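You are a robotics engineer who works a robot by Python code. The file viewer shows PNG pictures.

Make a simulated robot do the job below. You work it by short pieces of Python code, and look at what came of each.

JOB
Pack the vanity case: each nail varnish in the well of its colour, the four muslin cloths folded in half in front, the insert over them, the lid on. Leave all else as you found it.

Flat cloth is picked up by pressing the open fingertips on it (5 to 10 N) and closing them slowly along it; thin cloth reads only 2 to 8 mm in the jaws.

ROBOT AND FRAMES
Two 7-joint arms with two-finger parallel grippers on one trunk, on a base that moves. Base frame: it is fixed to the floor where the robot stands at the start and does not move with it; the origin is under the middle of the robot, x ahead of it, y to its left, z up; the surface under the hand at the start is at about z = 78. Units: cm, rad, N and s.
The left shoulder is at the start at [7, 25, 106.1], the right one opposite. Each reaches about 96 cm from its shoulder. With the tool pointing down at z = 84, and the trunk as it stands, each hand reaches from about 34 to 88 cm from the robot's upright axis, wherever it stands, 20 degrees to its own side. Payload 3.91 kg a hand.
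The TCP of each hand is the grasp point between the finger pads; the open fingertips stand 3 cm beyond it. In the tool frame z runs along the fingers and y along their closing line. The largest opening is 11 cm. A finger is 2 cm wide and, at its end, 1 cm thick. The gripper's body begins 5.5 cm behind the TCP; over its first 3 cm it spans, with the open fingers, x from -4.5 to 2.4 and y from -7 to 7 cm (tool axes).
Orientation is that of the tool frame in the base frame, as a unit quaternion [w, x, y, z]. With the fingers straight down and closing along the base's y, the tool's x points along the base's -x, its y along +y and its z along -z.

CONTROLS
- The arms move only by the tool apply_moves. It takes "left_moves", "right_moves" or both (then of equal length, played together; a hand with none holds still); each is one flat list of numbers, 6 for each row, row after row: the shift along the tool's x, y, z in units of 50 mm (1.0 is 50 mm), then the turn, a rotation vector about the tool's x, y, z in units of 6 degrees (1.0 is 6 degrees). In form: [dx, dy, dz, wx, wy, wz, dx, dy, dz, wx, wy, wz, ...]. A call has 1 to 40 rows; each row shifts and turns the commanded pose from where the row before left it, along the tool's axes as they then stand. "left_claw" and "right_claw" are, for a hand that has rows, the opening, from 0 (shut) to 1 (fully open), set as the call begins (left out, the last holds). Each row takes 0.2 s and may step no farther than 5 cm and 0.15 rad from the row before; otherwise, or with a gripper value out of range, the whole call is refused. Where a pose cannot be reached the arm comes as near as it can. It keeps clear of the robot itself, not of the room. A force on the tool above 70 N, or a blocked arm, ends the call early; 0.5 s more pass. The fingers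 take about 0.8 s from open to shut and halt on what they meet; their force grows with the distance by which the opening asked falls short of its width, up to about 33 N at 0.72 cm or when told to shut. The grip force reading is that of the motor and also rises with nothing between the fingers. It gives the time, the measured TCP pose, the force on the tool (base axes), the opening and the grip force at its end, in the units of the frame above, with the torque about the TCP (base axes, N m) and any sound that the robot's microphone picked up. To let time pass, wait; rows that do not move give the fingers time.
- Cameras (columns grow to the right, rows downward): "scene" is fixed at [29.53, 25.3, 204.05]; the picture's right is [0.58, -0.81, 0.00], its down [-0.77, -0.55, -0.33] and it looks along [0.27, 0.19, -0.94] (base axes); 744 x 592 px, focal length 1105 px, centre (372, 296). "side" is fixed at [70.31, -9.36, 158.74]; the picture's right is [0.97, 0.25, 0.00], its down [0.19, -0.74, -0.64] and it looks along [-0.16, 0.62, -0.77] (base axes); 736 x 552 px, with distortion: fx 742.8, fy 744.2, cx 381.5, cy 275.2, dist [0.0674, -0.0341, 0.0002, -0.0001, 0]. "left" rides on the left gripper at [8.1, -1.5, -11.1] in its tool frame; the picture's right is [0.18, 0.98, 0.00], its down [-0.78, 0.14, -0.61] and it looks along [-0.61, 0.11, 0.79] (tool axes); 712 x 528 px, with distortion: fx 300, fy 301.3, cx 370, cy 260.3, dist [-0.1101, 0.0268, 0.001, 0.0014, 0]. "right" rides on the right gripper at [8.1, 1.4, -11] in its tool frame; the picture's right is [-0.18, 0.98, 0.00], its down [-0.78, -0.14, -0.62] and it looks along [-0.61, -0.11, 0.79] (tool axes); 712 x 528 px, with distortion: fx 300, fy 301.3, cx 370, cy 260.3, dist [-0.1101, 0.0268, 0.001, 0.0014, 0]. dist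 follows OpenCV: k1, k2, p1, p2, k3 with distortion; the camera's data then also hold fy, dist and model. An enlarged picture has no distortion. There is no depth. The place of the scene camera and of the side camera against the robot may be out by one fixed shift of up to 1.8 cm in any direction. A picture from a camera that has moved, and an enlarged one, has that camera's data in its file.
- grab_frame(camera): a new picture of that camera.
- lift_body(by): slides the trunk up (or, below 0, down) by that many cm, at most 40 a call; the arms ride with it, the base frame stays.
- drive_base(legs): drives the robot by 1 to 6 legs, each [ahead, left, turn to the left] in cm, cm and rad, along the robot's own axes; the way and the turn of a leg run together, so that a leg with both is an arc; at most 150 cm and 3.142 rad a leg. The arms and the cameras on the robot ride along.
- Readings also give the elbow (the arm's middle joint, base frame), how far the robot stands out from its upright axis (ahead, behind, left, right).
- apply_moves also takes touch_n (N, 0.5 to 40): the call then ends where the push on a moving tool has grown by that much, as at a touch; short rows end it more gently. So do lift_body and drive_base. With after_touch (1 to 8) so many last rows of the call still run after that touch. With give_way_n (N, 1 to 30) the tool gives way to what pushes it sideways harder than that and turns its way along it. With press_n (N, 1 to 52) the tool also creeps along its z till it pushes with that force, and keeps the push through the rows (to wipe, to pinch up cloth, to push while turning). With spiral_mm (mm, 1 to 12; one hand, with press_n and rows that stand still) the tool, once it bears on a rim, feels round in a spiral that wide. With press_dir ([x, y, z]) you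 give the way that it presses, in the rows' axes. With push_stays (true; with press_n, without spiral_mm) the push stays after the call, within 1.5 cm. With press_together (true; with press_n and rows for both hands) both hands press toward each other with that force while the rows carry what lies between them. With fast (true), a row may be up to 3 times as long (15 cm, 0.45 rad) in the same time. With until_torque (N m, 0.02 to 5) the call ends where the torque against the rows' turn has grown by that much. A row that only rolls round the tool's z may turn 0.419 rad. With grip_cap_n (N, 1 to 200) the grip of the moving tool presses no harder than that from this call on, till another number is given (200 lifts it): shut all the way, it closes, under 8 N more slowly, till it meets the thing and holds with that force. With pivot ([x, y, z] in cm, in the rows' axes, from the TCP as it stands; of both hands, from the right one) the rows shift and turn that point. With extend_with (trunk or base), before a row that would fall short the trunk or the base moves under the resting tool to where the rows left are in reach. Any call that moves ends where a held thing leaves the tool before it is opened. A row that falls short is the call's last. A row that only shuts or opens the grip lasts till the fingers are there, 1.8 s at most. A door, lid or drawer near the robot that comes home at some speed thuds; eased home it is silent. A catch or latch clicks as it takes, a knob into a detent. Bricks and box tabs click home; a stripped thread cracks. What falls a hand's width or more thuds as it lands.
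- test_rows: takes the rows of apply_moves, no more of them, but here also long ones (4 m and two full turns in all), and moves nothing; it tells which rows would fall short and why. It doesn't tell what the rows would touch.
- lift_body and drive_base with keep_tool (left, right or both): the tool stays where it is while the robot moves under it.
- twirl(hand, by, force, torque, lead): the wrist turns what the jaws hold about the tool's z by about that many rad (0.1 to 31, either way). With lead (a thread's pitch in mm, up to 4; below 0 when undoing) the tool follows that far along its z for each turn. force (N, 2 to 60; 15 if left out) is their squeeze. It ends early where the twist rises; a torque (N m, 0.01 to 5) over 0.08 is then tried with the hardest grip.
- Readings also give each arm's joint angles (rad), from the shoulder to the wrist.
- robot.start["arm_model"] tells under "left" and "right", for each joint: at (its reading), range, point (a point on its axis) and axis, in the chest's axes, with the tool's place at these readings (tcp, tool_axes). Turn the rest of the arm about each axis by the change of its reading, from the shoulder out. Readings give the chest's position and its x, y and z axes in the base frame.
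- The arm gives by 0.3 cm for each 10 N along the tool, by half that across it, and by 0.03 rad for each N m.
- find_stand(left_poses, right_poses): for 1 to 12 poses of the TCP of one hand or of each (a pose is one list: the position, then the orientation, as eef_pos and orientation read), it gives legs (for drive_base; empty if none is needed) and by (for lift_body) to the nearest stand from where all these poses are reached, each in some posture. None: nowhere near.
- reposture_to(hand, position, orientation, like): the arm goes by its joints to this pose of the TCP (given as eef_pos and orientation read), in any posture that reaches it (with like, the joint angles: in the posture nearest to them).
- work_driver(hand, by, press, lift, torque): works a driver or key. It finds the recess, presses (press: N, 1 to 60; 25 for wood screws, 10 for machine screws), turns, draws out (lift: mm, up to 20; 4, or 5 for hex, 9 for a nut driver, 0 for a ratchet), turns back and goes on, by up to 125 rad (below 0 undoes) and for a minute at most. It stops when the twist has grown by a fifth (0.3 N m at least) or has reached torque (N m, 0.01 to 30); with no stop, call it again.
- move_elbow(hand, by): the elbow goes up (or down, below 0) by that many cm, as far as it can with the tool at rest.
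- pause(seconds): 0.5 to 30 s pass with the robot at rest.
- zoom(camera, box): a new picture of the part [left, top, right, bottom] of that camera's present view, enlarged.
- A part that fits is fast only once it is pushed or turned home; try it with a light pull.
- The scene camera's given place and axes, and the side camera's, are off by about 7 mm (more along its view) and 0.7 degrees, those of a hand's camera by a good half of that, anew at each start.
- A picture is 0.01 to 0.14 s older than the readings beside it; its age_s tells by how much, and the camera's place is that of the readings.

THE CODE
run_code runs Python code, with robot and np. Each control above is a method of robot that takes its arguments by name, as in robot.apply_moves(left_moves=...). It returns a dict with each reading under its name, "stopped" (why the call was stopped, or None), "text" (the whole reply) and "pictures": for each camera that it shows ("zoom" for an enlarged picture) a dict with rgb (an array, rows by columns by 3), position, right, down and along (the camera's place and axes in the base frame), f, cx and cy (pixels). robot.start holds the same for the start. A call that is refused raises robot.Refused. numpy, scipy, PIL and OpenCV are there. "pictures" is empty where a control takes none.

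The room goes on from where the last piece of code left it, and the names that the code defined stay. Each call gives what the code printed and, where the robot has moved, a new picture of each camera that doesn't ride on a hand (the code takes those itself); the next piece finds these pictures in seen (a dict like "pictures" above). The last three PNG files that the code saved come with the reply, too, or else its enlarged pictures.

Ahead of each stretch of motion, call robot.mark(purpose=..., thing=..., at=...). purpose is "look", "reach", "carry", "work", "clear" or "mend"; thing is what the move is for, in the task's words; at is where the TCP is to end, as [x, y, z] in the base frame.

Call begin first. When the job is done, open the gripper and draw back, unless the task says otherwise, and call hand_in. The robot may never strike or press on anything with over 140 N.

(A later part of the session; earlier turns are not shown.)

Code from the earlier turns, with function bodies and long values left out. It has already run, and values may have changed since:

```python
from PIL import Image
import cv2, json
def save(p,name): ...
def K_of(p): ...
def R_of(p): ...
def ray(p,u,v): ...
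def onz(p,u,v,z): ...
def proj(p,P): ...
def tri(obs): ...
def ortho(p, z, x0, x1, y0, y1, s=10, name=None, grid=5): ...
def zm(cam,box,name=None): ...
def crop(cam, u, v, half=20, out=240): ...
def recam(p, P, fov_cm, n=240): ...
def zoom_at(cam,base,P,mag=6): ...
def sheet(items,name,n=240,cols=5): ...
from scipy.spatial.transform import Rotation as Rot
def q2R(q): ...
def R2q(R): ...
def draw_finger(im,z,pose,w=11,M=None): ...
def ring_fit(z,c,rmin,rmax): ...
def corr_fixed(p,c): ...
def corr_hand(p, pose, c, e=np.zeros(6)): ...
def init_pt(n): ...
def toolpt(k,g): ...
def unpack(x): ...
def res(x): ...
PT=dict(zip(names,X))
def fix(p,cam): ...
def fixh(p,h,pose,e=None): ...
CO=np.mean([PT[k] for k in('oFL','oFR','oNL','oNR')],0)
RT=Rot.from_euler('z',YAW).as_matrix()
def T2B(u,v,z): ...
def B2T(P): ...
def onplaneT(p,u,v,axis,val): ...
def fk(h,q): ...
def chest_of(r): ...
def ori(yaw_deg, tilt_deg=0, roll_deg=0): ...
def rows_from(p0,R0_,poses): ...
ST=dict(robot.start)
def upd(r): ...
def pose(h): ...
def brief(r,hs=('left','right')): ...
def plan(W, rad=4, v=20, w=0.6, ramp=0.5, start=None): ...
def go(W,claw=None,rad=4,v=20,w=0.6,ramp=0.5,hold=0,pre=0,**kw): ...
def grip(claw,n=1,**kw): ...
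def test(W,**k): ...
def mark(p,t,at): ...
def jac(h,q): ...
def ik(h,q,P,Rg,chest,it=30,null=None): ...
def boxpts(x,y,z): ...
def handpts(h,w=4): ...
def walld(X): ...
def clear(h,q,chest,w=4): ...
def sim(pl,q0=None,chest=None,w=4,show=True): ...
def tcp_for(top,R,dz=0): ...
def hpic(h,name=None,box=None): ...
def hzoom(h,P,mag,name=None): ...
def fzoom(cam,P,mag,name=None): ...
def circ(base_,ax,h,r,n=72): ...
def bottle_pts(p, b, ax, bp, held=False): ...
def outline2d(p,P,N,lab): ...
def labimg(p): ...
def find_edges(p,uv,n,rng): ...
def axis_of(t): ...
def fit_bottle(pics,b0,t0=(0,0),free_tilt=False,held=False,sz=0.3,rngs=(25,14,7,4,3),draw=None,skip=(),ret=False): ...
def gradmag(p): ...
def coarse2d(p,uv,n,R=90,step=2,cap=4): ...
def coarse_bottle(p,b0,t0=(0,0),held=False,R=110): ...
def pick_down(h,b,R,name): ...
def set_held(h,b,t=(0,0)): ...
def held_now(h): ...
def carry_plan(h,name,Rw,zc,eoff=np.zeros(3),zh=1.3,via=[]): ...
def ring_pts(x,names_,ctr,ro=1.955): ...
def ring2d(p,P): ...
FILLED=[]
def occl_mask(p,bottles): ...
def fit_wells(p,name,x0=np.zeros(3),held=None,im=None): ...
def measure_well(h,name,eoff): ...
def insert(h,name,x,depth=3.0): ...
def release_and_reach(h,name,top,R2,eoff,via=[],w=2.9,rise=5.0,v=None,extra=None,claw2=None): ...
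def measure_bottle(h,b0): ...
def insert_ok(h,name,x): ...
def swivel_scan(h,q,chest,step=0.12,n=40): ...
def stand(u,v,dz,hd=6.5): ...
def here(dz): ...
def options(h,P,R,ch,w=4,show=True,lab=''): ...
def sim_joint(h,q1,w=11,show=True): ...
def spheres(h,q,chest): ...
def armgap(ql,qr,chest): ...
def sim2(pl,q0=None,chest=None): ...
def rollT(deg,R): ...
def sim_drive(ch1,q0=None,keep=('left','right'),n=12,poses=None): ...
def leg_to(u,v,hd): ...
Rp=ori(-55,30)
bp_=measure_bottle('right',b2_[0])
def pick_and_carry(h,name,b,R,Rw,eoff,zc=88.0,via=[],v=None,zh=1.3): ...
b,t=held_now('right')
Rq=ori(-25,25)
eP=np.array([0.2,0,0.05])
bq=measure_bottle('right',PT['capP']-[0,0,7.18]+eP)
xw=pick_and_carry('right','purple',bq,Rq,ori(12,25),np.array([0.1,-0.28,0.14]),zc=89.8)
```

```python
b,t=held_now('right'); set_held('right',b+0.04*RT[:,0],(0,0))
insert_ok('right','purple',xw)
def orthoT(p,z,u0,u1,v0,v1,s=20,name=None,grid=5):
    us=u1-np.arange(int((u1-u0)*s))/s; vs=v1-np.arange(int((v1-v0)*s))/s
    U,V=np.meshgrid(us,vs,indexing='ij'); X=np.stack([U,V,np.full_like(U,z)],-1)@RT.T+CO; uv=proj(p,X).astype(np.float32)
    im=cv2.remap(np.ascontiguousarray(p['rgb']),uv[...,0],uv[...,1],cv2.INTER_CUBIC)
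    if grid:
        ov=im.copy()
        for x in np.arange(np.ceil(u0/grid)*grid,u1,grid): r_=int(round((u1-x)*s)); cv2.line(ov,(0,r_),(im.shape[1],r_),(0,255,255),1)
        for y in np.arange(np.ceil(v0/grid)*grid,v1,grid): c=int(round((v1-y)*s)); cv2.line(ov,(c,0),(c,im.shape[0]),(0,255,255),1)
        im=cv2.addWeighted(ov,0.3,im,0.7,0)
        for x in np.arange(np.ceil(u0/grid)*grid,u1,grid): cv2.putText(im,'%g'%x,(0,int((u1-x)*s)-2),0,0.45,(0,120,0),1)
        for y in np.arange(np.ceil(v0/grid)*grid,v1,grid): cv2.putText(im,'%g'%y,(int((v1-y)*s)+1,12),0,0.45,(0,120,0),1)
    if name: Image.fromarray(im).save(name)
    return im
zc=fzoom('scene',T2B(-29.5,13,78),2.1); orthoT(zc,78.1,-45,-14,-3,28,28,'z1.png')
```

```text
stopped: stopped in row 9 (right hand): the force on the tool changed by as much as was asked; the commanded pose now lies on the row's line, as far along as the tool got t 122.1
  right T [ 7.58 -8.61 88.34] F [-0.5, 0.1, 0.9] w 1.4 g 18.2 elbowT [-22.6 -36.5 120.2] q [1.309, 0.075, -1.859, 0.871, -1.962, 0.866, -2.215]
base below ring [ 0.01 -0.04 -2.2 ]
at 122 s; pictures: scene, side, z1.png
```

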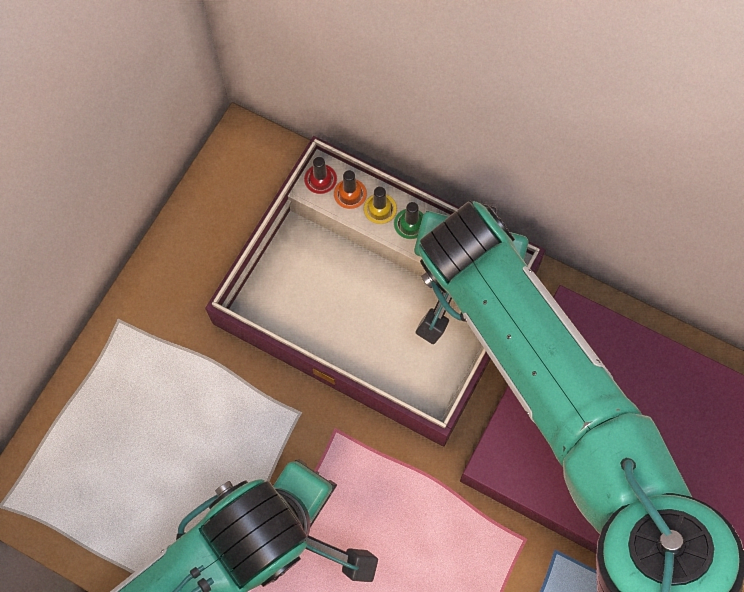

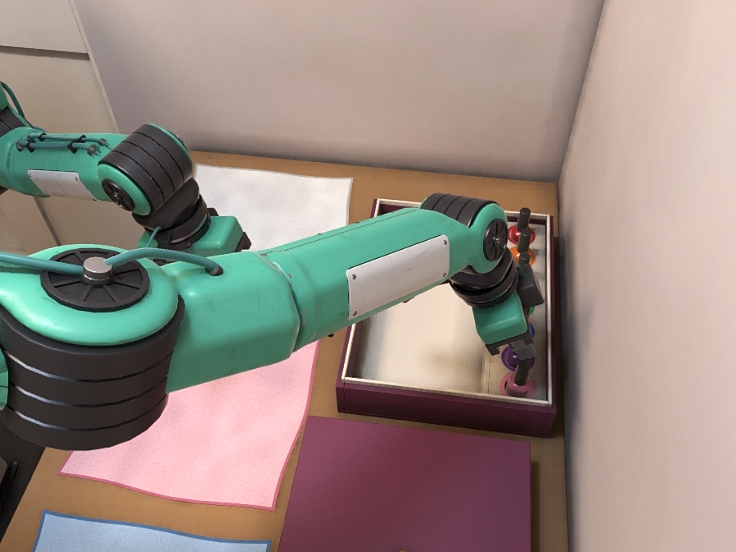

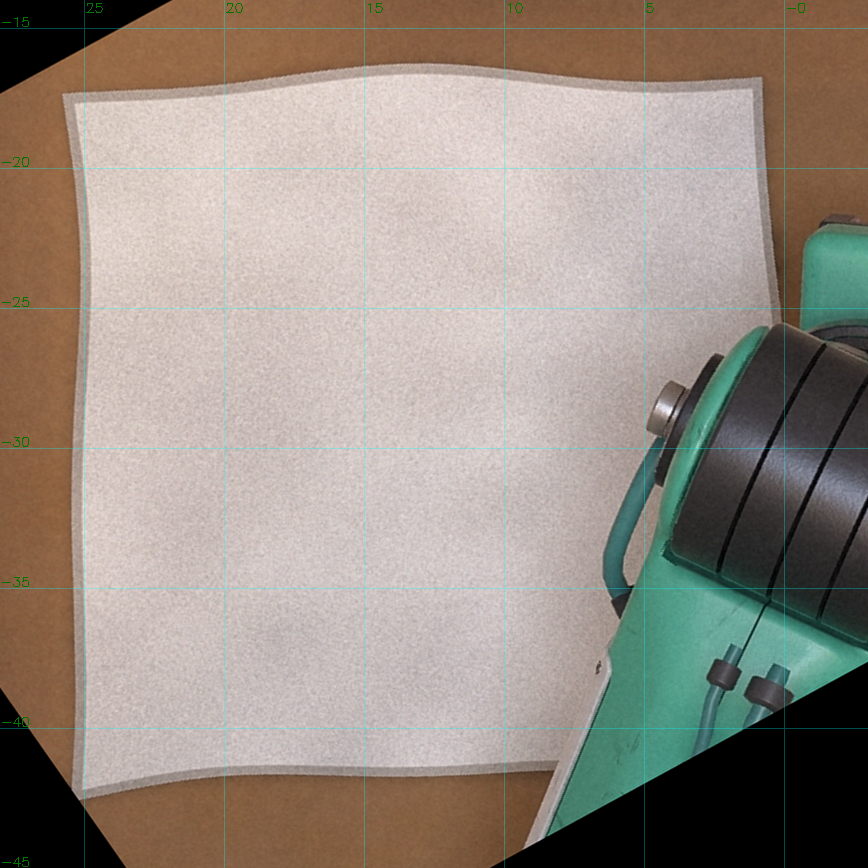

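```python
def sim_joint(h,q1,q0=None,w=4,show=True):
    q0=np.array(ST[h+'_joint angles'] if q0 is None else q0); ch=chest_of(ST); cp,cR=ch; o='left' if h=='right' else 'right'
    A=cp+cR@fk(h,q0)[0]; B=cp+cR@fk(h,q1)[0]; m={}; dev=0; zmin=1e9; g=1e9
    for t in np.linspace(0,1,21):
        q=q0+(q1-q0)*t; c=clear(h,q,ch,w); pc,Rc,_,_=fk(h,q); p=cp+cR@pc
        s=np.clip((p-A)@(B-A)/max((B-A)@(B-A),1e-6),0,1); dev=max(dev,np.linalg.norm(p-A-s*(B-A))); zmin=min(zmin,(cp+(pc+handpts(h,w)@Rc.T)@cR.T)[:,2].min())
        qq={h:q,o:ST[o+'_joint angles']}; g=min(g,armgap(qq['left'],qq['right'],ch))
        for k in('arm','wrist','hand','low'): m[k]=min(m.get(k,1e9),c[k])
        if show and round(t*20)%4==0: print('  ',B2T(p).round(0),c['elbow'].round(0))
    print({k:round(float(x),1) for k,x in m.items()},'dev %.1f lowest %.1f gap %.1f'%(dev,zmin,g))
P,R=pose('right')
for A_,RA,B_,RB in[(T2B(-3,-24,97),ori(20,25),T2B(-22,-33,94),rollT(10,ori(85,15))),(T2B(-2,-26,96),ori(30,32),T2B(-20,-32,95),rollT(15,ori(80,25))),(T2B(-2,-22,96),ori(30,32),T2B(-15,-32,95),rollT(15,ori(70,25)))]:
    qa=sim(plan({'right':[(P+[0,0,5.5],R),(A_,RA)]},rad=2.5))['right']
    qn=qa.copy(); qn[4]+=np.pi; qn[5]*=-1; qn[6]+=np.pi
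    qb=qn
    for Pp,Rr_ in plan({'right':[(B_,RB)]},start={'right':(A_,RA)})['right']: qb,e=ik('right',qb,Pp,Rr_,chest_of(ST))
    print(qb.round(2)); sim_joint('right',qb,qa)
```

```text
right err 0.000 {'arm': 9.6, 'wrist': 8.0, 'hand': 4.0, 'low': 101.2} elbow [-25.5 -57.7 128. ] q [ 1.5   0.62 -1.92  1.67 -2.07  0.93 -2.11]
[ 1.64  0.95 -2.26  2.15  1.02 -0.75  0.  ]
   [ -3. -24.  97.] [-25. -58. 128.]
   [-12. -19.  98.] [-27. -60. 129.]
   [-15. -16. 102.] [-28. -62. 130.]
   [-13. -18. 103.] [-30. -64. 130.]
   [-13. -25.  99.] [-32. -66. 131.]
   [-22. -33.  94.] [-33. -68. 132.]
{'arm': 15.0, 'wrist': 18.0, 'hand': 14.2, 'low': 107.0} dev 13.7 lowest 90.4 gap 9.6
right err 0.000 {'arm': 9.6, 'wrist': 8.0, 'hand': 4.0, 'low': 101.3} elbow [-27.2 -60.5 127.4] q [ 1.48  0.7  -1.94  1.68 -2.16  0.73 -2.26]
[ 1.63  1.   -2.27  2.15  0.82 -0.55  0.16]
   [ -2. -26.  96.] [-27. -61. 127.]
   [-10. -22.  97.] [-28. -63. 128.]
   [-14. -20. 100.] [-30. -65. 129.]
   [-13. -21. 102.] [-31. -66. 130.]
   [-14. -26.  99.] [-33. -68. 131.]
   [-20. -32.  95.] [-35. -70. 131.]
{'arm': 13.6, 'wrist': 18.3, 'hand': 12.7, 'low': 106.1} dev 10.9 lowest 91.2 gap 11.2
right err 0.000 {'arm': 9.6, 'wrist': 8.0, 'hand': 4.0, 'low': 101.3} elbow [-25.5 -57.5 127.1] q [ 1.47  0.62 -1.94  1.66 -2.18  0.76 -2.2 ]
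[ 1.61  0.96 -2.22  2.04  0.81 -0.54  0.32]
   [ -2. -22.  96.] [-26. -58. 127.]
   [-10. -19.  96.] [-27. -60. 128.]
   [-12. -18. 100.] [-28. -62. 129.]
   [-11. -20. 102.] [-30. -65. 130.]
   [-10. -25. 100.] [-32. -67. 130.]
   [-15. -32.  95.] [-34. -69. 131.]
{'arm': 14.8, 'wrist': 18.2, 'hand': 12.7, 'low': 105.9} dev 10.8 lowest 91.3 gap 10.4
at 122 s; pictures: none, as the robot has not moved
```

```python
P,R=pose('right'); A_,RA,B_,RB=T2B(-2,-26,96),ori(30,32),T2B(-20,-32,95),rollT(15,ori(80,25))
mark('clear','purple nail varnish',A_)
r=go({'right':[(P+[0,0,5.5],R),(A_,RA)]},claw={'right':2.5},rad=2.5,v=[12,22],pre=3); brief(r,['right']); FILLED.append('purple')
qn=np.array(ST['right_joint angles']); qn[4]+=np.pi; qn[5]*=-1; qn[6]+=np.pi
for Pp,Rr_ in plan({'right':[(B_,RB)]})['right']: qn,e=ik('right',qn,Pp,Rr_,chest_of(ST))
sim_joint('right',qn,show=False)
mark('reach','pink muslin cloth',T2B(-29.5,-25.5,81))
try:
    r=upd(robot.reposture_to(hand='right',position=[float(x) for x in B_],orientation=R2q(RB),like=[float(x) for x in qn])); brief(r,['right']); print(qn.round(2))
except robot.Refused as e: print(e)
zc=fzoom('side',T2B(-29.5,-16,78),2.2); orthoT(zc,78.1,-45,-14,-31,0,28,'z1.png')
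s=fzoom('side',PT['w_green']+[0,0,2],2.6,'z2.png'); hpic('left','z3.png');
```

```text
stopped: None t 125.8
  right T [ -2.12 -25.97  96.03] F [0.1, 0.3, -0.2] w 2.51 g 0.0 elbowT [-27.4 -60.6 127.3] q [1.471, 0.709, -1.929, 1.698, -2.169, 0.749, -2.257]
{'arm': 13.4, 'wrist': 18.6, 'hand': 13.1, 'low': 106.2} dev 11.2 lowest 91.2 gap 11.0
stopped: None t 130.2
  right T [-19.94 -31.99  94.98] F [0.2, 0.5, -0.1] w 2.51 g 0.0 elbowT [-35.9 -70.2 130.1] q [1.574, 1.028, -2.196, 2.15, 0.843, -0.578, 0.115]
[ 1.62  1.01 -2.25  2.15  0.83 -0.56  0.15]
at 130 s; pictures: scene, side, z1.png, z2.png, z3.png
```

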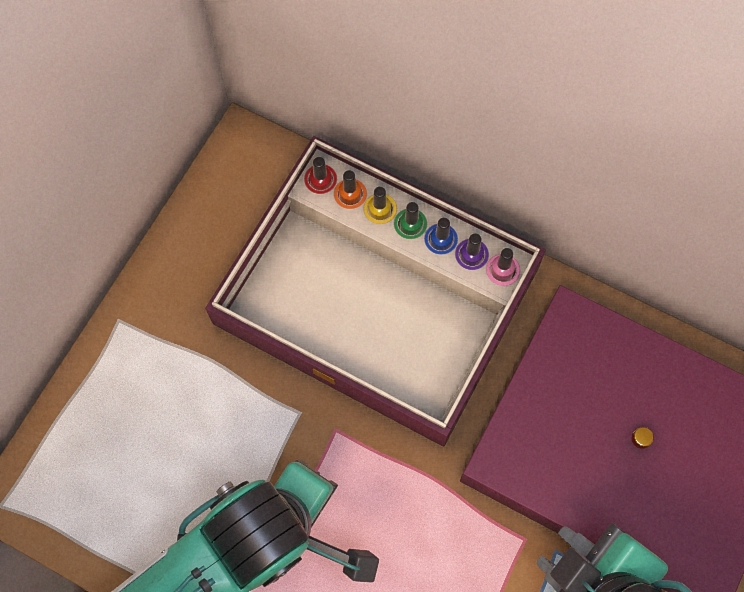

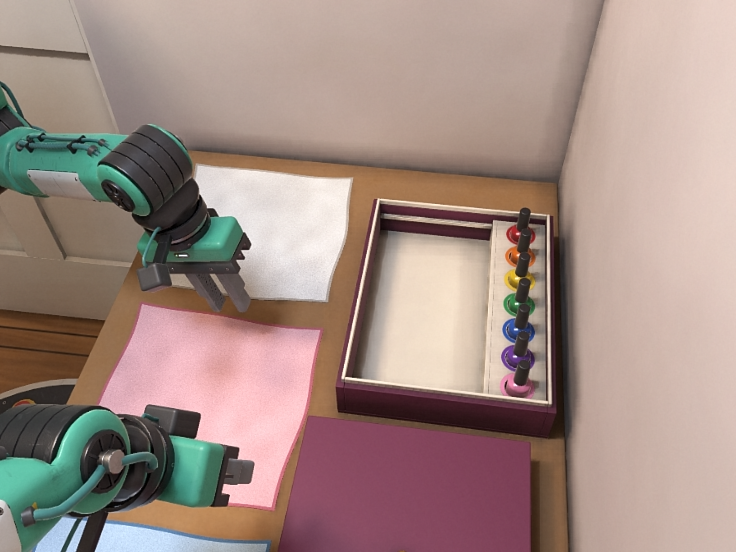

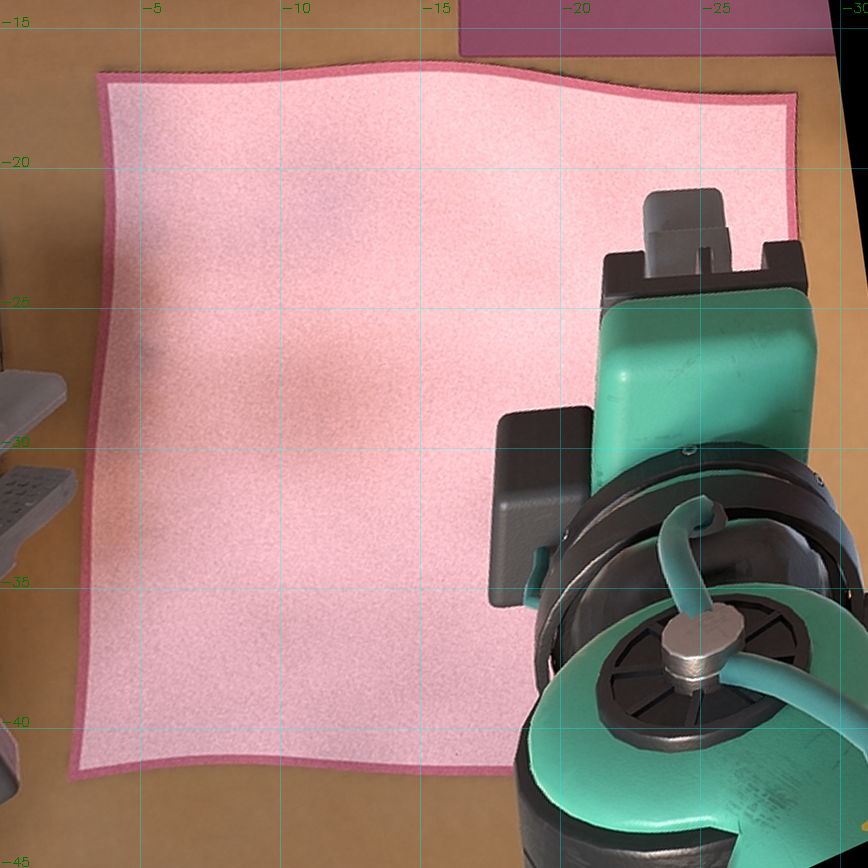

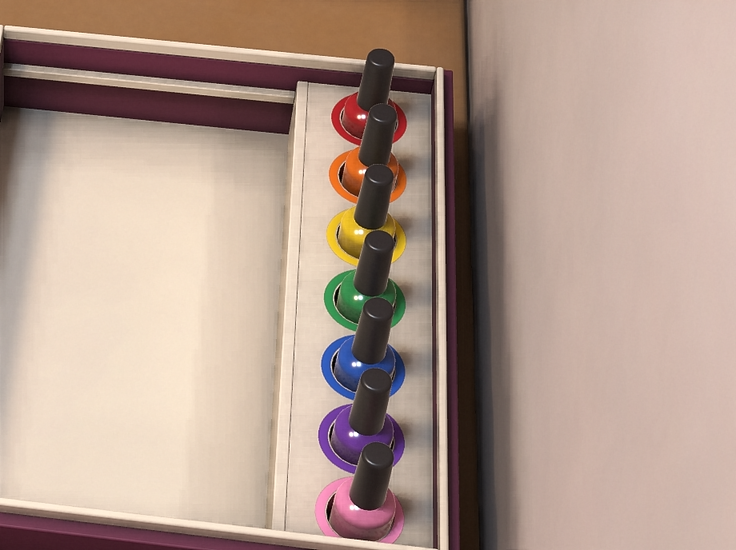

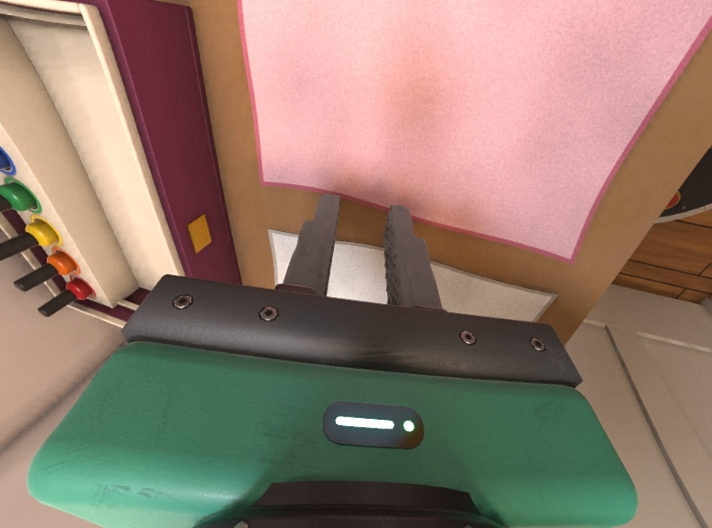

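```python
def both_ortho(u0,u1,v0,v1,z=78.1,s=20,name='z1.png'):
    a=orthoT(hpic('left'),z,u0,u1,v0,v1,s); b=orthoT(hpic('right'),z,u0,u1,v0,v1,s)
    Image.fromarray(np.hstack([a,b])).save(name)
both_ortho(-46,-13,-33,2); hpic('right','z2.png');
```

```text
at 130 s; pictures: z1.png, z2.png
```

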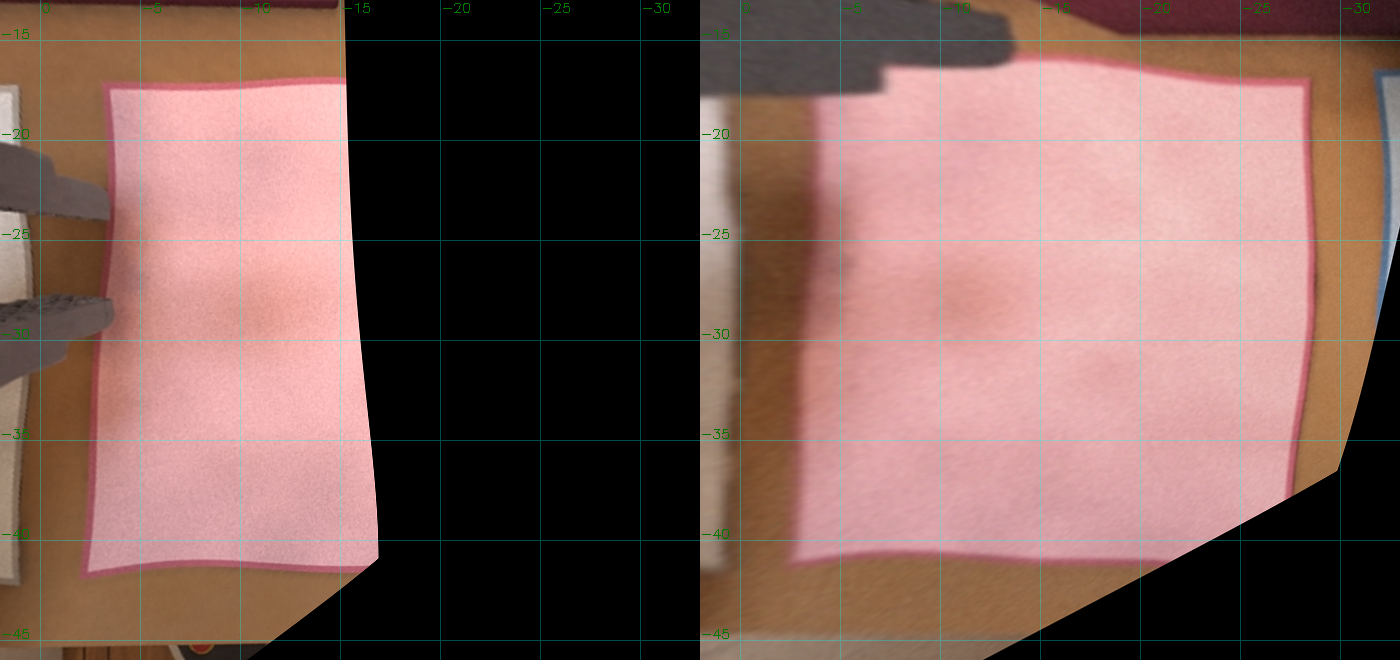

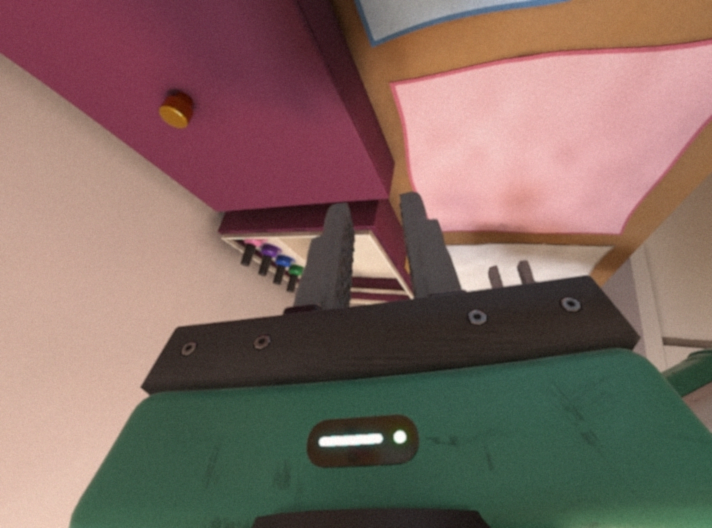

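```python
def tipP(u,v,z,R): return T2B(u,v,z)-3*R[:,2]
def pair(u,vc,z,roll,half=10.3,yaw=90,du=0):
    R=rollT(roll,ori(yaw)); return {'left':(tipP(u+du,vc+half,z,R),R),'right':(tipP(u-du,vc-half,z,R),R)}
def seq(*ps): return {h:[p[h] for p in ps] for h in('left','right')}
S=[pair(-29.3,-15.7,81,0),pair(-29.3,-15.7,78,0),pair(-27,-15,93,15),pair(-18,-6,98,25),pair(3,0,97,20),pair(3,0,89,20),pair(-8,0,81.5,20)]
for dz in(25.1,31):
    cp,cR=chest_of(ST); ch=(np.array([cp[0],cp[1],106.05+dz]),cR)
    q={h:ik(h,ST[h+'_joint angles'],*pose(h),ch)[0] for h in('left','right')}; stt={h:pose(h) for h in q}; print('dz',dz)
    for p in S:
        pl=plan(seq(p),start=stt); q2=sim(pl,q,ch); sim2(pl,q,ch); q=q2; stt=p
```

```text
dz 25.1
left err 0.000 {'arm': 13.8, 'wrist': 27.9, 'hand': 30.1, 'low': 84.5} elbow [-61.9   7.9  91.5] q [ 0.05 -0.05 -0.49  1.88 -0.02 -1.94  1.96]
right err 0.000 {'arm': 13.4, 'wrist': 33.2, 'hand': 30.0, 'low': 98.0} elbow [-24.9 -55.5 124.9] q [ 1.43  0.55 -2.27  2.02  1.05 -0.96  0.21]
arm gap min 4.3 end 4.3
left err 0.000 {'arm': 14.8, 'wrist': 27.9, 'hand': 30.1, 'low': 84.6} elbow [-62.7   8.2  91.4] q [ 0.03 -0.04 -0.49  1.82 -0.02 -1.86  1.96]
right err 0.000 {'arm': 28.2, 'wrist': 36.7, 'hand': 37.3, 'low': 95.0} elbow [-24.9 -54.8 122.9] q [ 1.38  0.53 -2.28  1.96  1.01 -0.93  0.21]
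arm gap min 4.3 end 4.3
left err 0.000 {'arm': 14.7, 'wrist': 27.0, 'hand': 29.4, 'low': 84.6} elbow [-62.8  -1.   93. ] q [ 0.   -0.28 -0.39  2.15 -0.35 -1.97  1.66]
right err 0.000 {'arm': 26.4, 'wrist': 36.8, 'hand': 37.3, 'low': 95.6} elbow [-25.  -57.  131.8] q [ 1.63  0.59 -2.2   2.28  0.92 -1.19  0.41]
arm gap min 4.3 end 4.3
left err 0.000 {'arm': 14.8, 'wrist': 18.0, 'hand': 20.4, 'low': 86.1} elbow [-55.    3.3  93.3] q [ 0.21 -0.2  -0.16  2.12 -0.19 -1.91  1.53]
right err 0.000 {'arm': 26.8, 'wrist': 34.9, 'hand': 29.6, 'low': 109.5} elbow [-22.3 -49.  134.6] q [ 1.69  0.38 -2.08  2.07  0.99 -1.24  0.39]
arm gap min 4.3 end 4.3
left err 0.000 {'arm': 13.0, 'wrist': 12.0, 'hand': 8.3, 'low': 86.7} elbow [-38.2   7.9 102.4] q [ 0.71 -0.13  0.02  1.34 -0.09 -1.7   1.5 ]
right err 0.000 {'arm': 13.8, 'wrist': 12.0, 'hand': 8.3, 'low': 112.7} elbow [-21.  -40.6 131.2] q [ 1.59  0.17 -1.99  1.24  1.37 -1.06 -0.28]
arm gap min 4.3 end 4.3
left err 0.000 {'arm': 13.0, 'wrist': 12.0, 'hand': 8.3, 'low': 93.7} elbow [-40.3   8.  100.5] q [ 0.63 -0.12  0.02  1.24 -0.09 -1.53  1.5 ]
right err 0.000 {'arm': 13.8, 'wrist': 12.0, 'hand': 8.3, 'low': 104.7} elbow [-21.3 -38.9 126.3] q [ 1.47  0.13 -2.04  1.14  1.31 -0.97 -0.27]
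arm gap min 4.3 end 4.3
left err 0.000 {'arm': 13.1, 'wrist': 12.0, 'hand': 8.9, 'low': 87.2} elbow [-51.5   7.1  94. ] q [ 0.31 -0.12  0.    1.54 -0.08 -1.5   1.48]
right err 0.000 {'arm': 14.5, 'wrist': 12.6, 'hand': 8.9, 'low': 97.2} elbow [-21.7 -40.  123.5] q [ 1.4   0.15 -2.14  1.41  1.05 -0.96  0.11]
arm gap min 4.3 end 4.3
dz 31
left err 0.000 {'arm': 13.8, 'wrist': 27.9, 'hand': 30.1, 'low': 90.3} elbow [-63.1   8.7  97.2] q [ 0.02 -0.03 -0.49  1.75 -0.01 -1.78  1.97]
right err 0.000 {'arm': 14.6, 'wrist': 33.3, 'hand': 30.0, 'low': 98.0} elbow [-25.2 -54.1 126.8] q [ 1.32  0.51 -2.29  1.89  0.98 -0.9   0.2 ]
arm gap min 4.3 end 4.3
left err 0.000 {'arm': 14.8, 'wrist': 27.9, 'hand': 30.1, 'low': 90.4} elbow [-63.4   8.9  97.2] q [ 0.01 -0.02 -0.49  1.68 -0.01 -1.7   1.97]
right err 0.000 {'arm': 29.7, 'wrist': 36.6, 'hand': 37.3, 'low': 95.0} elbow [-25.5 -53.3 124.8] q [ 1.26  0.48 -2.29  1.82  0.96 -0.87  0.2 ]
arm gap min 4.3 end 4.3
left err 0.000 {'arm': 14.1, 'wrist': 27.2, 'hand': 29.4, 'low': 90.4} elbow [-62.4   9.6  97.3] q [ 0.04 -0.   -0.54  2.06 -0.09 -1.86  1.97]
right err 0.000 {'arm': 27.2, 'wrist': 36.8, 'hand': 37.3, 'low': 95.6} elbow [-24.9 -56.2 133.1] q [ 1.49  0.57 -2.23  2.19  0.79 -1.16  0.43]
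arm gap min 4.3 end 4.3
left err 0.000 {'arm': 8.1, 'wrist': 18.1, 'hand': 20.4, 'low': 90.5} elbow [-57.   14.4  98.3] q [ 0.18  0.1  -0.35  2.05  0.04 -1.77  1.85]
right err 0.000 {'arm': 27.6, 'wrist': 34.9, 'hand': 29.6, 'low': 109.5} elbow [-22.  -48.4 135.6] q [ 1.56  0.37 -2.11  2.    0.86 -1.22  0.41]
arm gap min 4.3 end 4.3
left err 0.000 {'arm': 7.6, 'wrist': 12.0, 'hand': 8.3, 'low': 91.6} elbow [-39.8  14.8 107.1] q [ 0.67  0.06 -0.25  1.27  0.17 -1.57  1.7 ]
right err 0.000 {'arm': 13.8, 'wrist': 12.0, 'hand': 8.3, 'low': 112.7} elbow [-21.2 -39.6 133.1] q [ 1.49  0.15 -2.01  1.17  1.31 -1.01 -0.28]
arm gap min 4.3 end 4.3
left err 0.000 {'arm': 7.7, 'wrist': 12.0, 'hand': 8.3, 'low': 99.1} elbow [-41.2  14.3 105.9] q [ 0.62  0.05 -0.26  1.13  0.16 -1.38  1.69]
right err 0.000 {'arm': 13.8, 'wrist': 12.0, 'hand': 8.3, 'low': 104.7} elbow [-22.1 -37.4 127.9] q [ 1.36  0.09 -2.04  1.02  1.26 -0.91 -0.3 ]
arm gap min 4.3 end 4.3
left err 0.000 {'arm': 7.0, 'wrist': 12.0, 'hand': 8.9, 'low': 93.1} elbow [-52.1  15.5  99.9] q [ 0.31  0.11 -0.27  1.41  0.13 -1.34  1.73]
right err 0.000 {'arm': 14.5, 'wrist': 12.7, 'hand': 8.9, 'low': 97.2} elbow [-22.9 -38.7 124.9] q [ 1.29  0.11 -2.15  1.27  1.   -0.9   0.09]
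arm gap min 4.3 end 4.3
at 130 s; pictures: none, as the robot has not moved
```

```python
RV=ori(90-2)
PLh=tipP(-29.35,-5.4,79.0,RV); PRh=tipP(-29.5,-26.0,79.3,RV)
W={'left':[(PLh+[0,0,2.5]+RT@np.array([0.4,0,0]),rollT(6,RV)),(PLh,RV)],'right':[(PRh+[0,0,3.5],RV),(PRh,RV)]}
pl=test(W,rad=3,v=[18,10]); sim(pl); sim2(pl)
mark('reach','pink muslin cloth',PLh-[0,0,1.3])
r=go(W,claw={'left':4.6,'right':4.6},rad=3,v=[18,10]); brief(r)
print(ST['left_wrist_torque'],ST['right_wrist_torque'])
both_ortho(-46,-13,-33,2,z=77.9); fzoom('side',T2B(-29.5,-15,80),2.2,'z2.png');
```

```text
9 rows: every row is in reach
left err 0.000 {'arm': 13.8, 'wrist': 27.9, 'hand': 30.0, 'low': 84.5} elbow [-62.3   8.5  91.4] q [ 0.04 -0.03 -0.5   1.84 -0.01 -1.89  1.93]
right err 0.000 {'arm': 13.4, 'wrist': 33.3, 'hand': 30.1, 'low': 96.3} elbow [-25.  -55.3 123.6] q [ 1.39  0.54 -2.27  1.99  1.02 -0.95  0.25]
arm gap min 4.0 end 4.1
stopped: None t 133.2
  left T [-29.38  -5.22  81.97] F [0.3, 0.5, 0.1] w 4.62 g 0.0 elbowT [-62.6   8.5  91.3] q [0.031, -0.037, -0.494, 1.847, -0.016, -1.892, 1.929]
  right T [-29.58 -26.04  82.3 ] F [0.3, -0.2, 0.0] w 4.62 g 0.1 elbowT [-26.6 -57.1 121.3] q [1.311, 0.6, -2.164, 2.002, 0.984, -1.035, 0.192]
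[-0.08, 0.04, 0.0] [0.02, 0.03, 0.0]
at 133 s; pictures: scene, side, z1.png, z2.png
```

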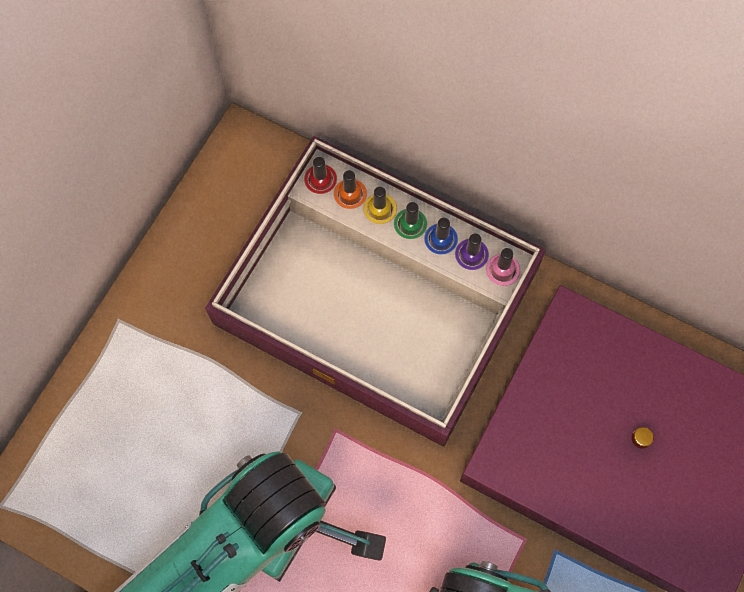

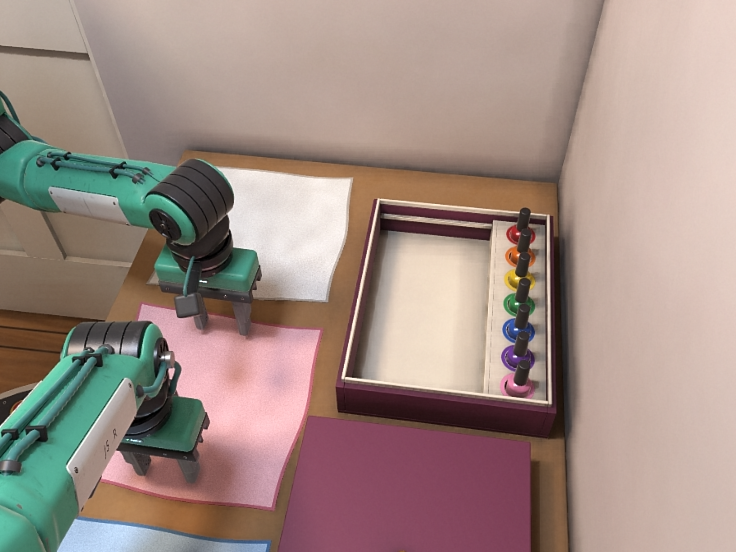

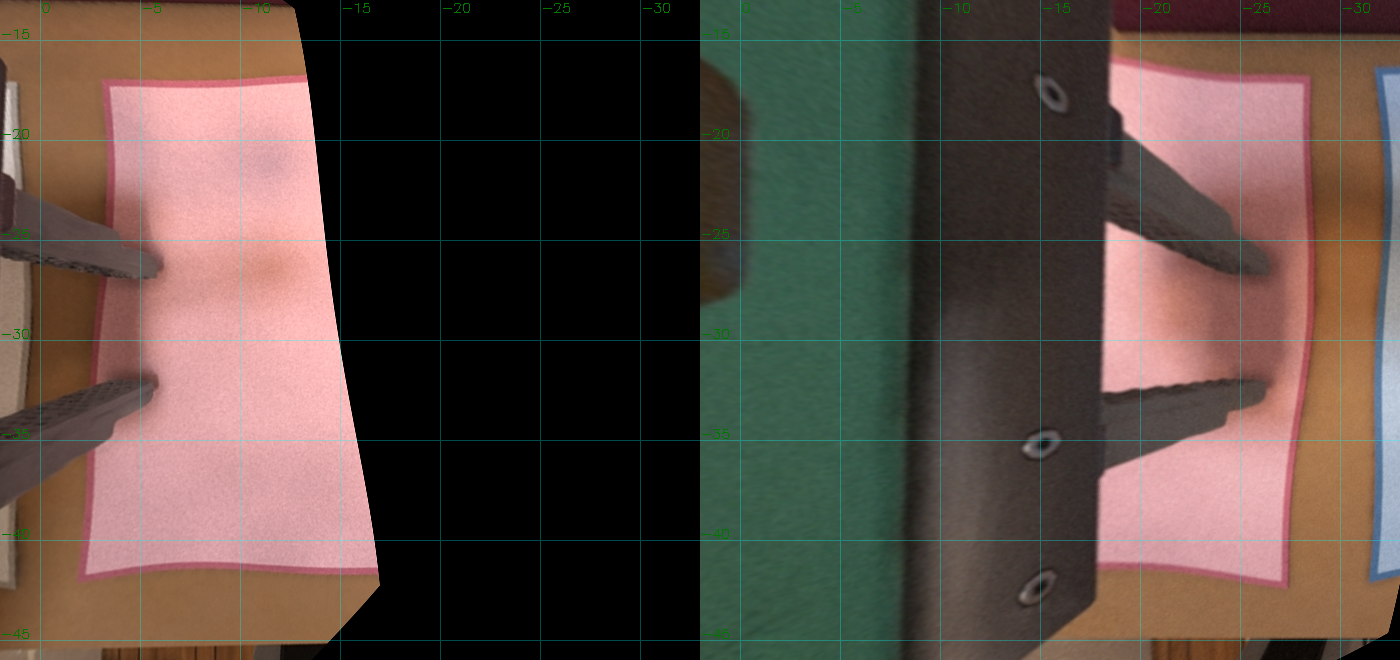

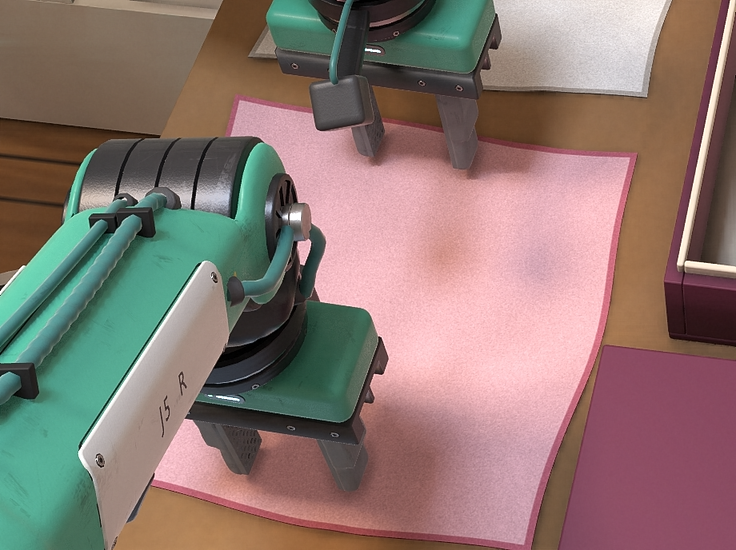

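```python
def ft(h):
    P,R=pose(h); return (R.T@np.array(ST[h+'_contact_force'])).round(1),(R.T@np.array(ST[h+'_wrist_torque'])).round(2)
F0={h:ft(h) for h in('left','right')}
W={h:[(pose(h)[0]+RT@np.array([0.17,0,-0.5]),pose(h)[1])] for h in('left','right')}
mark('work','pink muslin cloth',pose('left')[0]-[0,0,1.3])
r=go(W,v=3,ramp=0.2,hold=3,press_n=7); brief(r); print(r['text'][:400])
for h in F0: print(h,F0[h],ft(h))
```

```text
stopped: None t 134.4
  left T [-29.2   -5.28  80.9 ] F [-0.5, 0.2, 7.2] w 4.62 g 0.6 elbowT [-62.6   8.5  91.3] q [0.031, -0.038, -0.49, 1.815, -0.016, -1.864, 1.925]
  right T [-29.36 -26.06  81.21] F [0.9, -1.1, 8.0] w 4.62 g 0.0 elbowT [-26.7 -56.8 120.7] q [1.292, 0.592, -2.166, 1.97, 0.977, -1.021, 0.182]
t: 134.4
left_eef_pos: [36.48, 42.56, 80.9]
left_orientation: [0.003, 0.734, -0.679, -0.001]
left_contact_force: [-0.5, 0.2, 7.2]
left_mean force: [0.12, 0.34, 5.35]
left_wrist_torque: [-0.05, 0.24, 0.0]
left_gripper_width: 4.62
left_gripper_force: 0.6
left_joint angles: [0.031, -0.038, -0.49, 1.815, -0.016, -1.864, 1.925]
left_elbow: [1.7, 52.49, 91.29]
right_eef_pos: [38.67, 21.9, 81.21]
right_o
left (array([-0.5, -0.3, -0.1]), array([-0.05,  0.08,  0.  ])) (array([-0.2,  0.5, -7.2]), array([-0.24,  0.03, -0.  ]))
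right (array([ 0.2, -0.3,  0. ]), array([-0.03, -0.02,  0.  ])) (array([ 1.2, -0.8, -8. ]), array([-0.06,  0.05, -0.  ]))
at 134 s; pictures: scene, side
```

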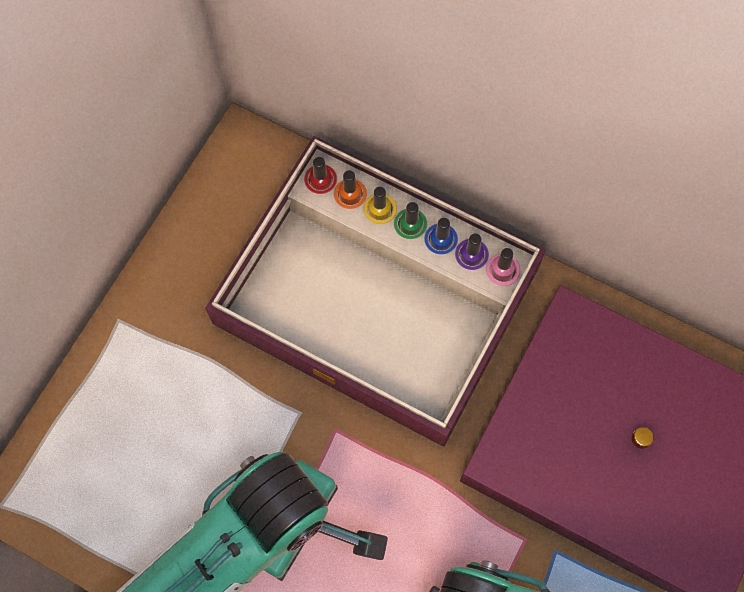

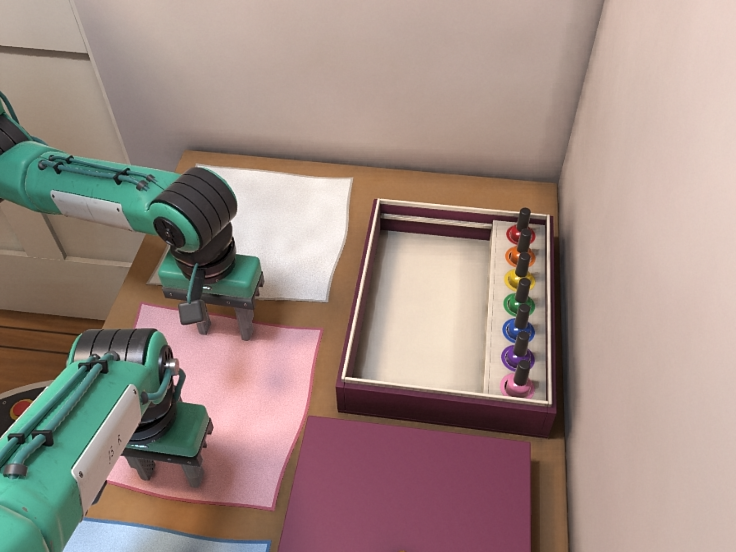

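```python
def lever(h):
    f,t=ft(h); f=f-F0[h][0]; t=t-F0[h][1]; return round(float((t[0]+0.03*f[1])/f[2]*100),2),round(float(-f[2]),1)
def level(d,press=7,n=2):
    a={}
    for h in('left','right'):
        P,R=pose(h); R2=R@Rot.from_rotvec([d.get(h,0),0,0]).as_matrix(); P2=P+3*R[:,2]-3*R2[:,2]
        a[h+'_moves']=rows_from(P,R,[(P2,R2)])+[0.]*6*n
    return upd(robot.apply_moves(**a,press_n=press))
print([lever(h) for h in F0])
r=level({'left':-0.012,'right':-0.002}); brief(r); print([lever(h) for h in F0],[ft(h) for h in F0])
```

```text
[(2.34, 7.1), (0.56, 8.0)]
stopped: None t 135.2
  left T [-29.18  -5.29  80.89] F [-2.1, 0.0, 6.7] w 4.62 g 0.1 elbowT [-62.4   8.4  91.3] q [0.035, -0.04, -0.49, 1.812, -0.016, -1.871, 1.925]
  right T [-29.36 -26.06  81.21] F [1.2, -1.1, 7.2] w 4.62 g 0.1 elbowT [-26.7 -56.8 120.7] q [1.292, 0.592, -2.166, 1.97, 0.977, -1.021, 0.182]
[(-0.68, 6.6), (0.61, 7.2)] [(array([-0.2,  2.2, -6.7]), array([-0.08,  0.03,  0.  ])), (array([ 1.2, -1.1, -7.2]), array([-0.05,  0.06, -0.  ]))]
at 135 s; pictures: scene, side
```

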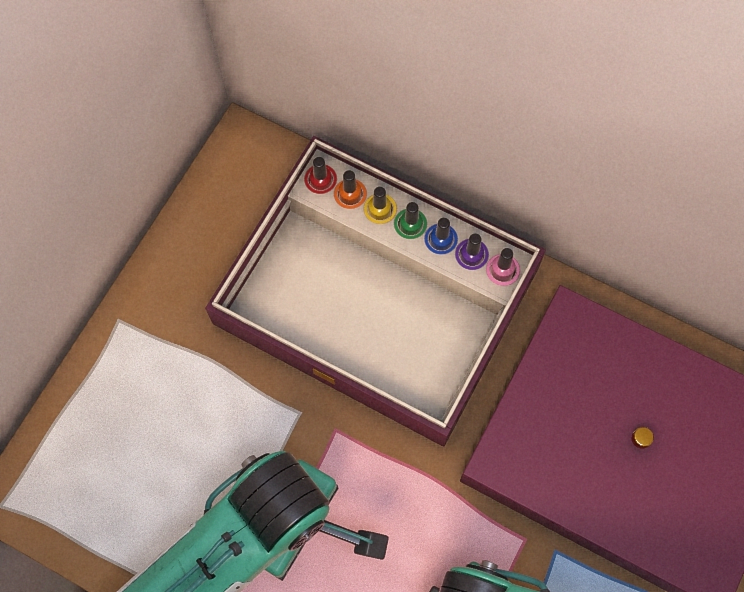

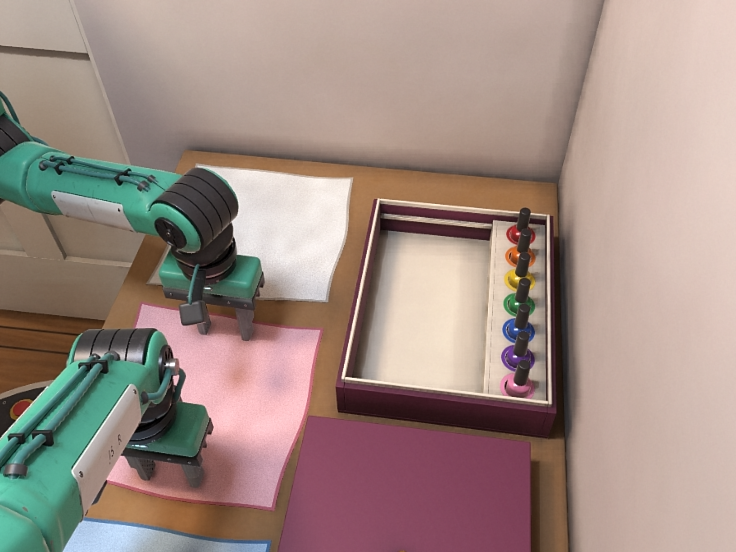

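```python
def hh(name='z1.png',mag=2.2):
    ims=[]
    for h in('left','right'):
        P,R=pose(h); ims.append(hzoom(h,P+3*R[:,2],mag)['rgb'])
    Image.fromarray(np.hstack(ims)).save(name)
for w in(3.6,2.6):
    r=grip({'left':w,'right':w},n=1,press_n=7,grip_cap_n=30); print(r['t'],r['stopped'],[(ST[h+'_gripper_width'],ST[h+'_gripper_force'],lever(h)) for h in F0])
hh()
```

```text
136.4 None [(3.43, 2.1, (0.11, 6.4)), (3.7, 2.6, (-0.19, 6.9))]
code53:3: RuntimeWarning: divide by zero encountered in scalar divide
  f,t=ft(h); f=f-F0[h][0]; t=t-F0[h][1]; return round(float((t[0]+0.03*f[1])/f[2]*100),2),round(float(-f[2]),1)
137.4 stopped in row 1 (right hand): the held thing left the tool; the commanded pose is now the measured one [(2.46, 0.1, (4.0, 0.4)), (2.48, 0.0, (inf, -0.0))]
at 137 s; pictures: scene, side, z1.png
```

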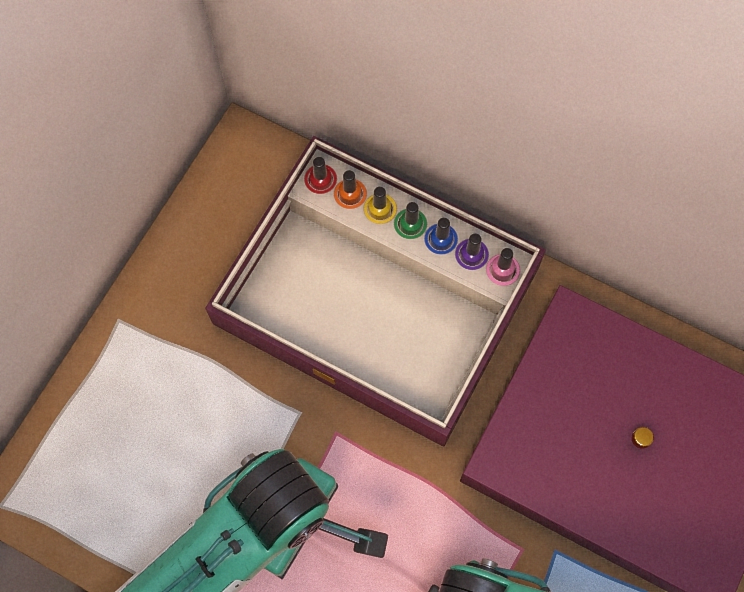

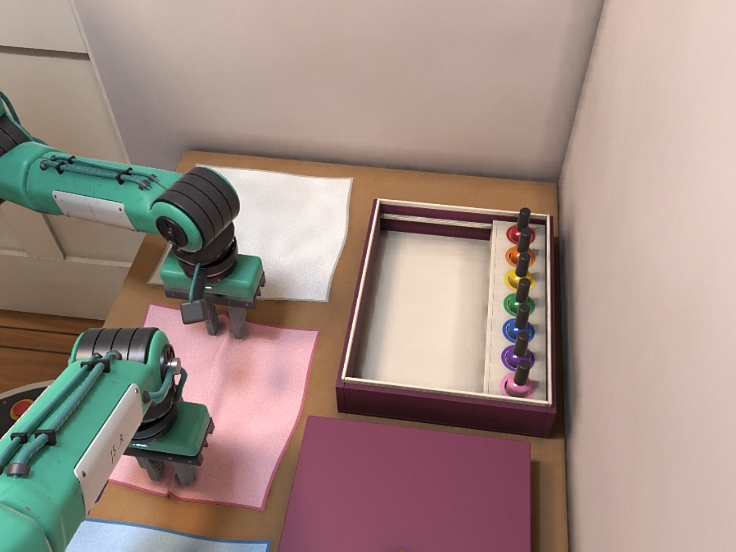

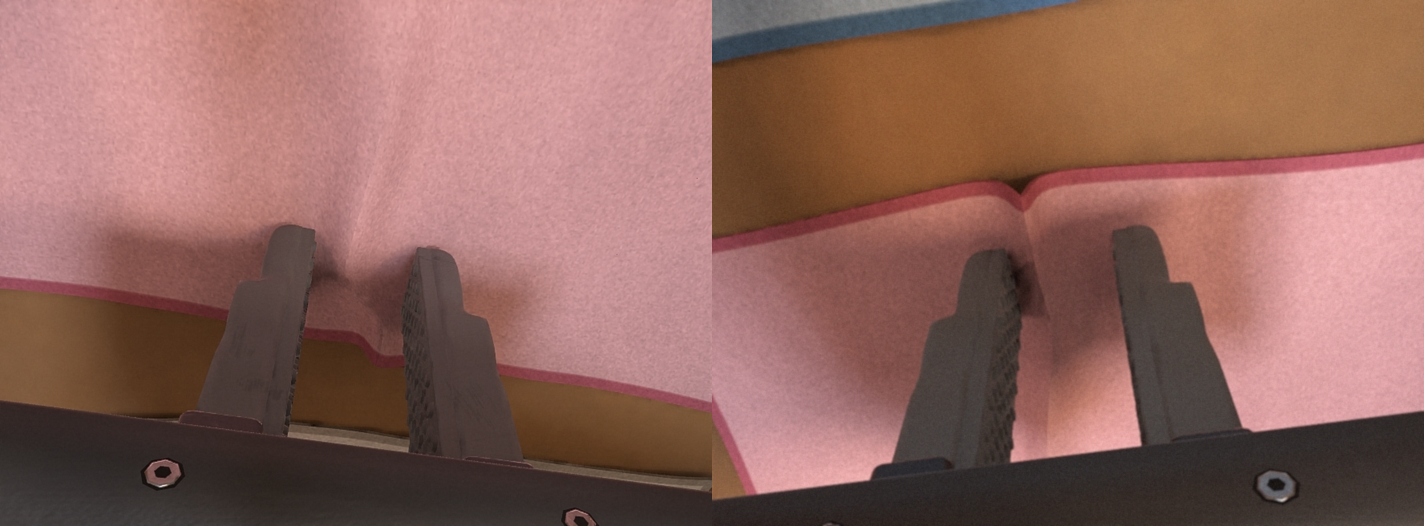

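```python
def lever(h):
    f,t=ft(h); f=f-F0[h][0]; t=t-F0[h][1]; return round(float((t[0]+0.03*f[1])/min(f[2],-0.5)*100),2),round(float(-f[2]),1)
brief(r)
r=upd(robot.apply_moves(left_moves=[0.]*18,right_moves=[0.]*18,press_n=7.5)); print(r['t'],r['stopped'],[(ST[h+'_gripper_width'],ST[h+'_gripper_force'],lever(h),ST[h+'_eef_pos'][2]) for h in F0])
if r['stopped'] is None and min(lever(h)[1] for h in F0)>4.5:
    r=grip({'left':0,'right':0},n=6,press_n=7.5,grip_cap_n=30); print(r['t'],r['stopped'],[(ST[h+'_gripper_width'],ST[h+'_gripper_force'],lever(h),ST[h+'_eef_pos'][2]) for h in F0])
hh()
```

```text
stopped: stopped in row 1 (right hand): the held thing left the tool; the commanded pose is now the measured one t 137.4
  left T [-29.08  -5.25  80.97] F [0.5, 0.5, 0.5] w 2.46 g 0.1 elbowT [-62.5   8.4  91.3] q [0.035, -0.04, -0.487, 1.815, -0.014, -1.871, 1.922]
  right T [-29.31 -25.98  81.28] F [-0.3, -0.3, 0.0] w 2.48 g 0.0 elbowT [-26.7 -56.8 120.7] q [1.292, 0.592, -2.164, 1.972, 0.984, -1.023, 0.182]
138.2 None [(2.46, 0.2, (0.55, 9.3), 80.92), (2.48, 0.0, (-0.6, 7.0), 81.23)]
144.5 None [(0.62, 5.1, (0.2, 7.5), 80.93), (0.62, 4.1, (0.29, 6.2), 81.24)]
at 145 s; pictures: scene, side, z1.png
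```

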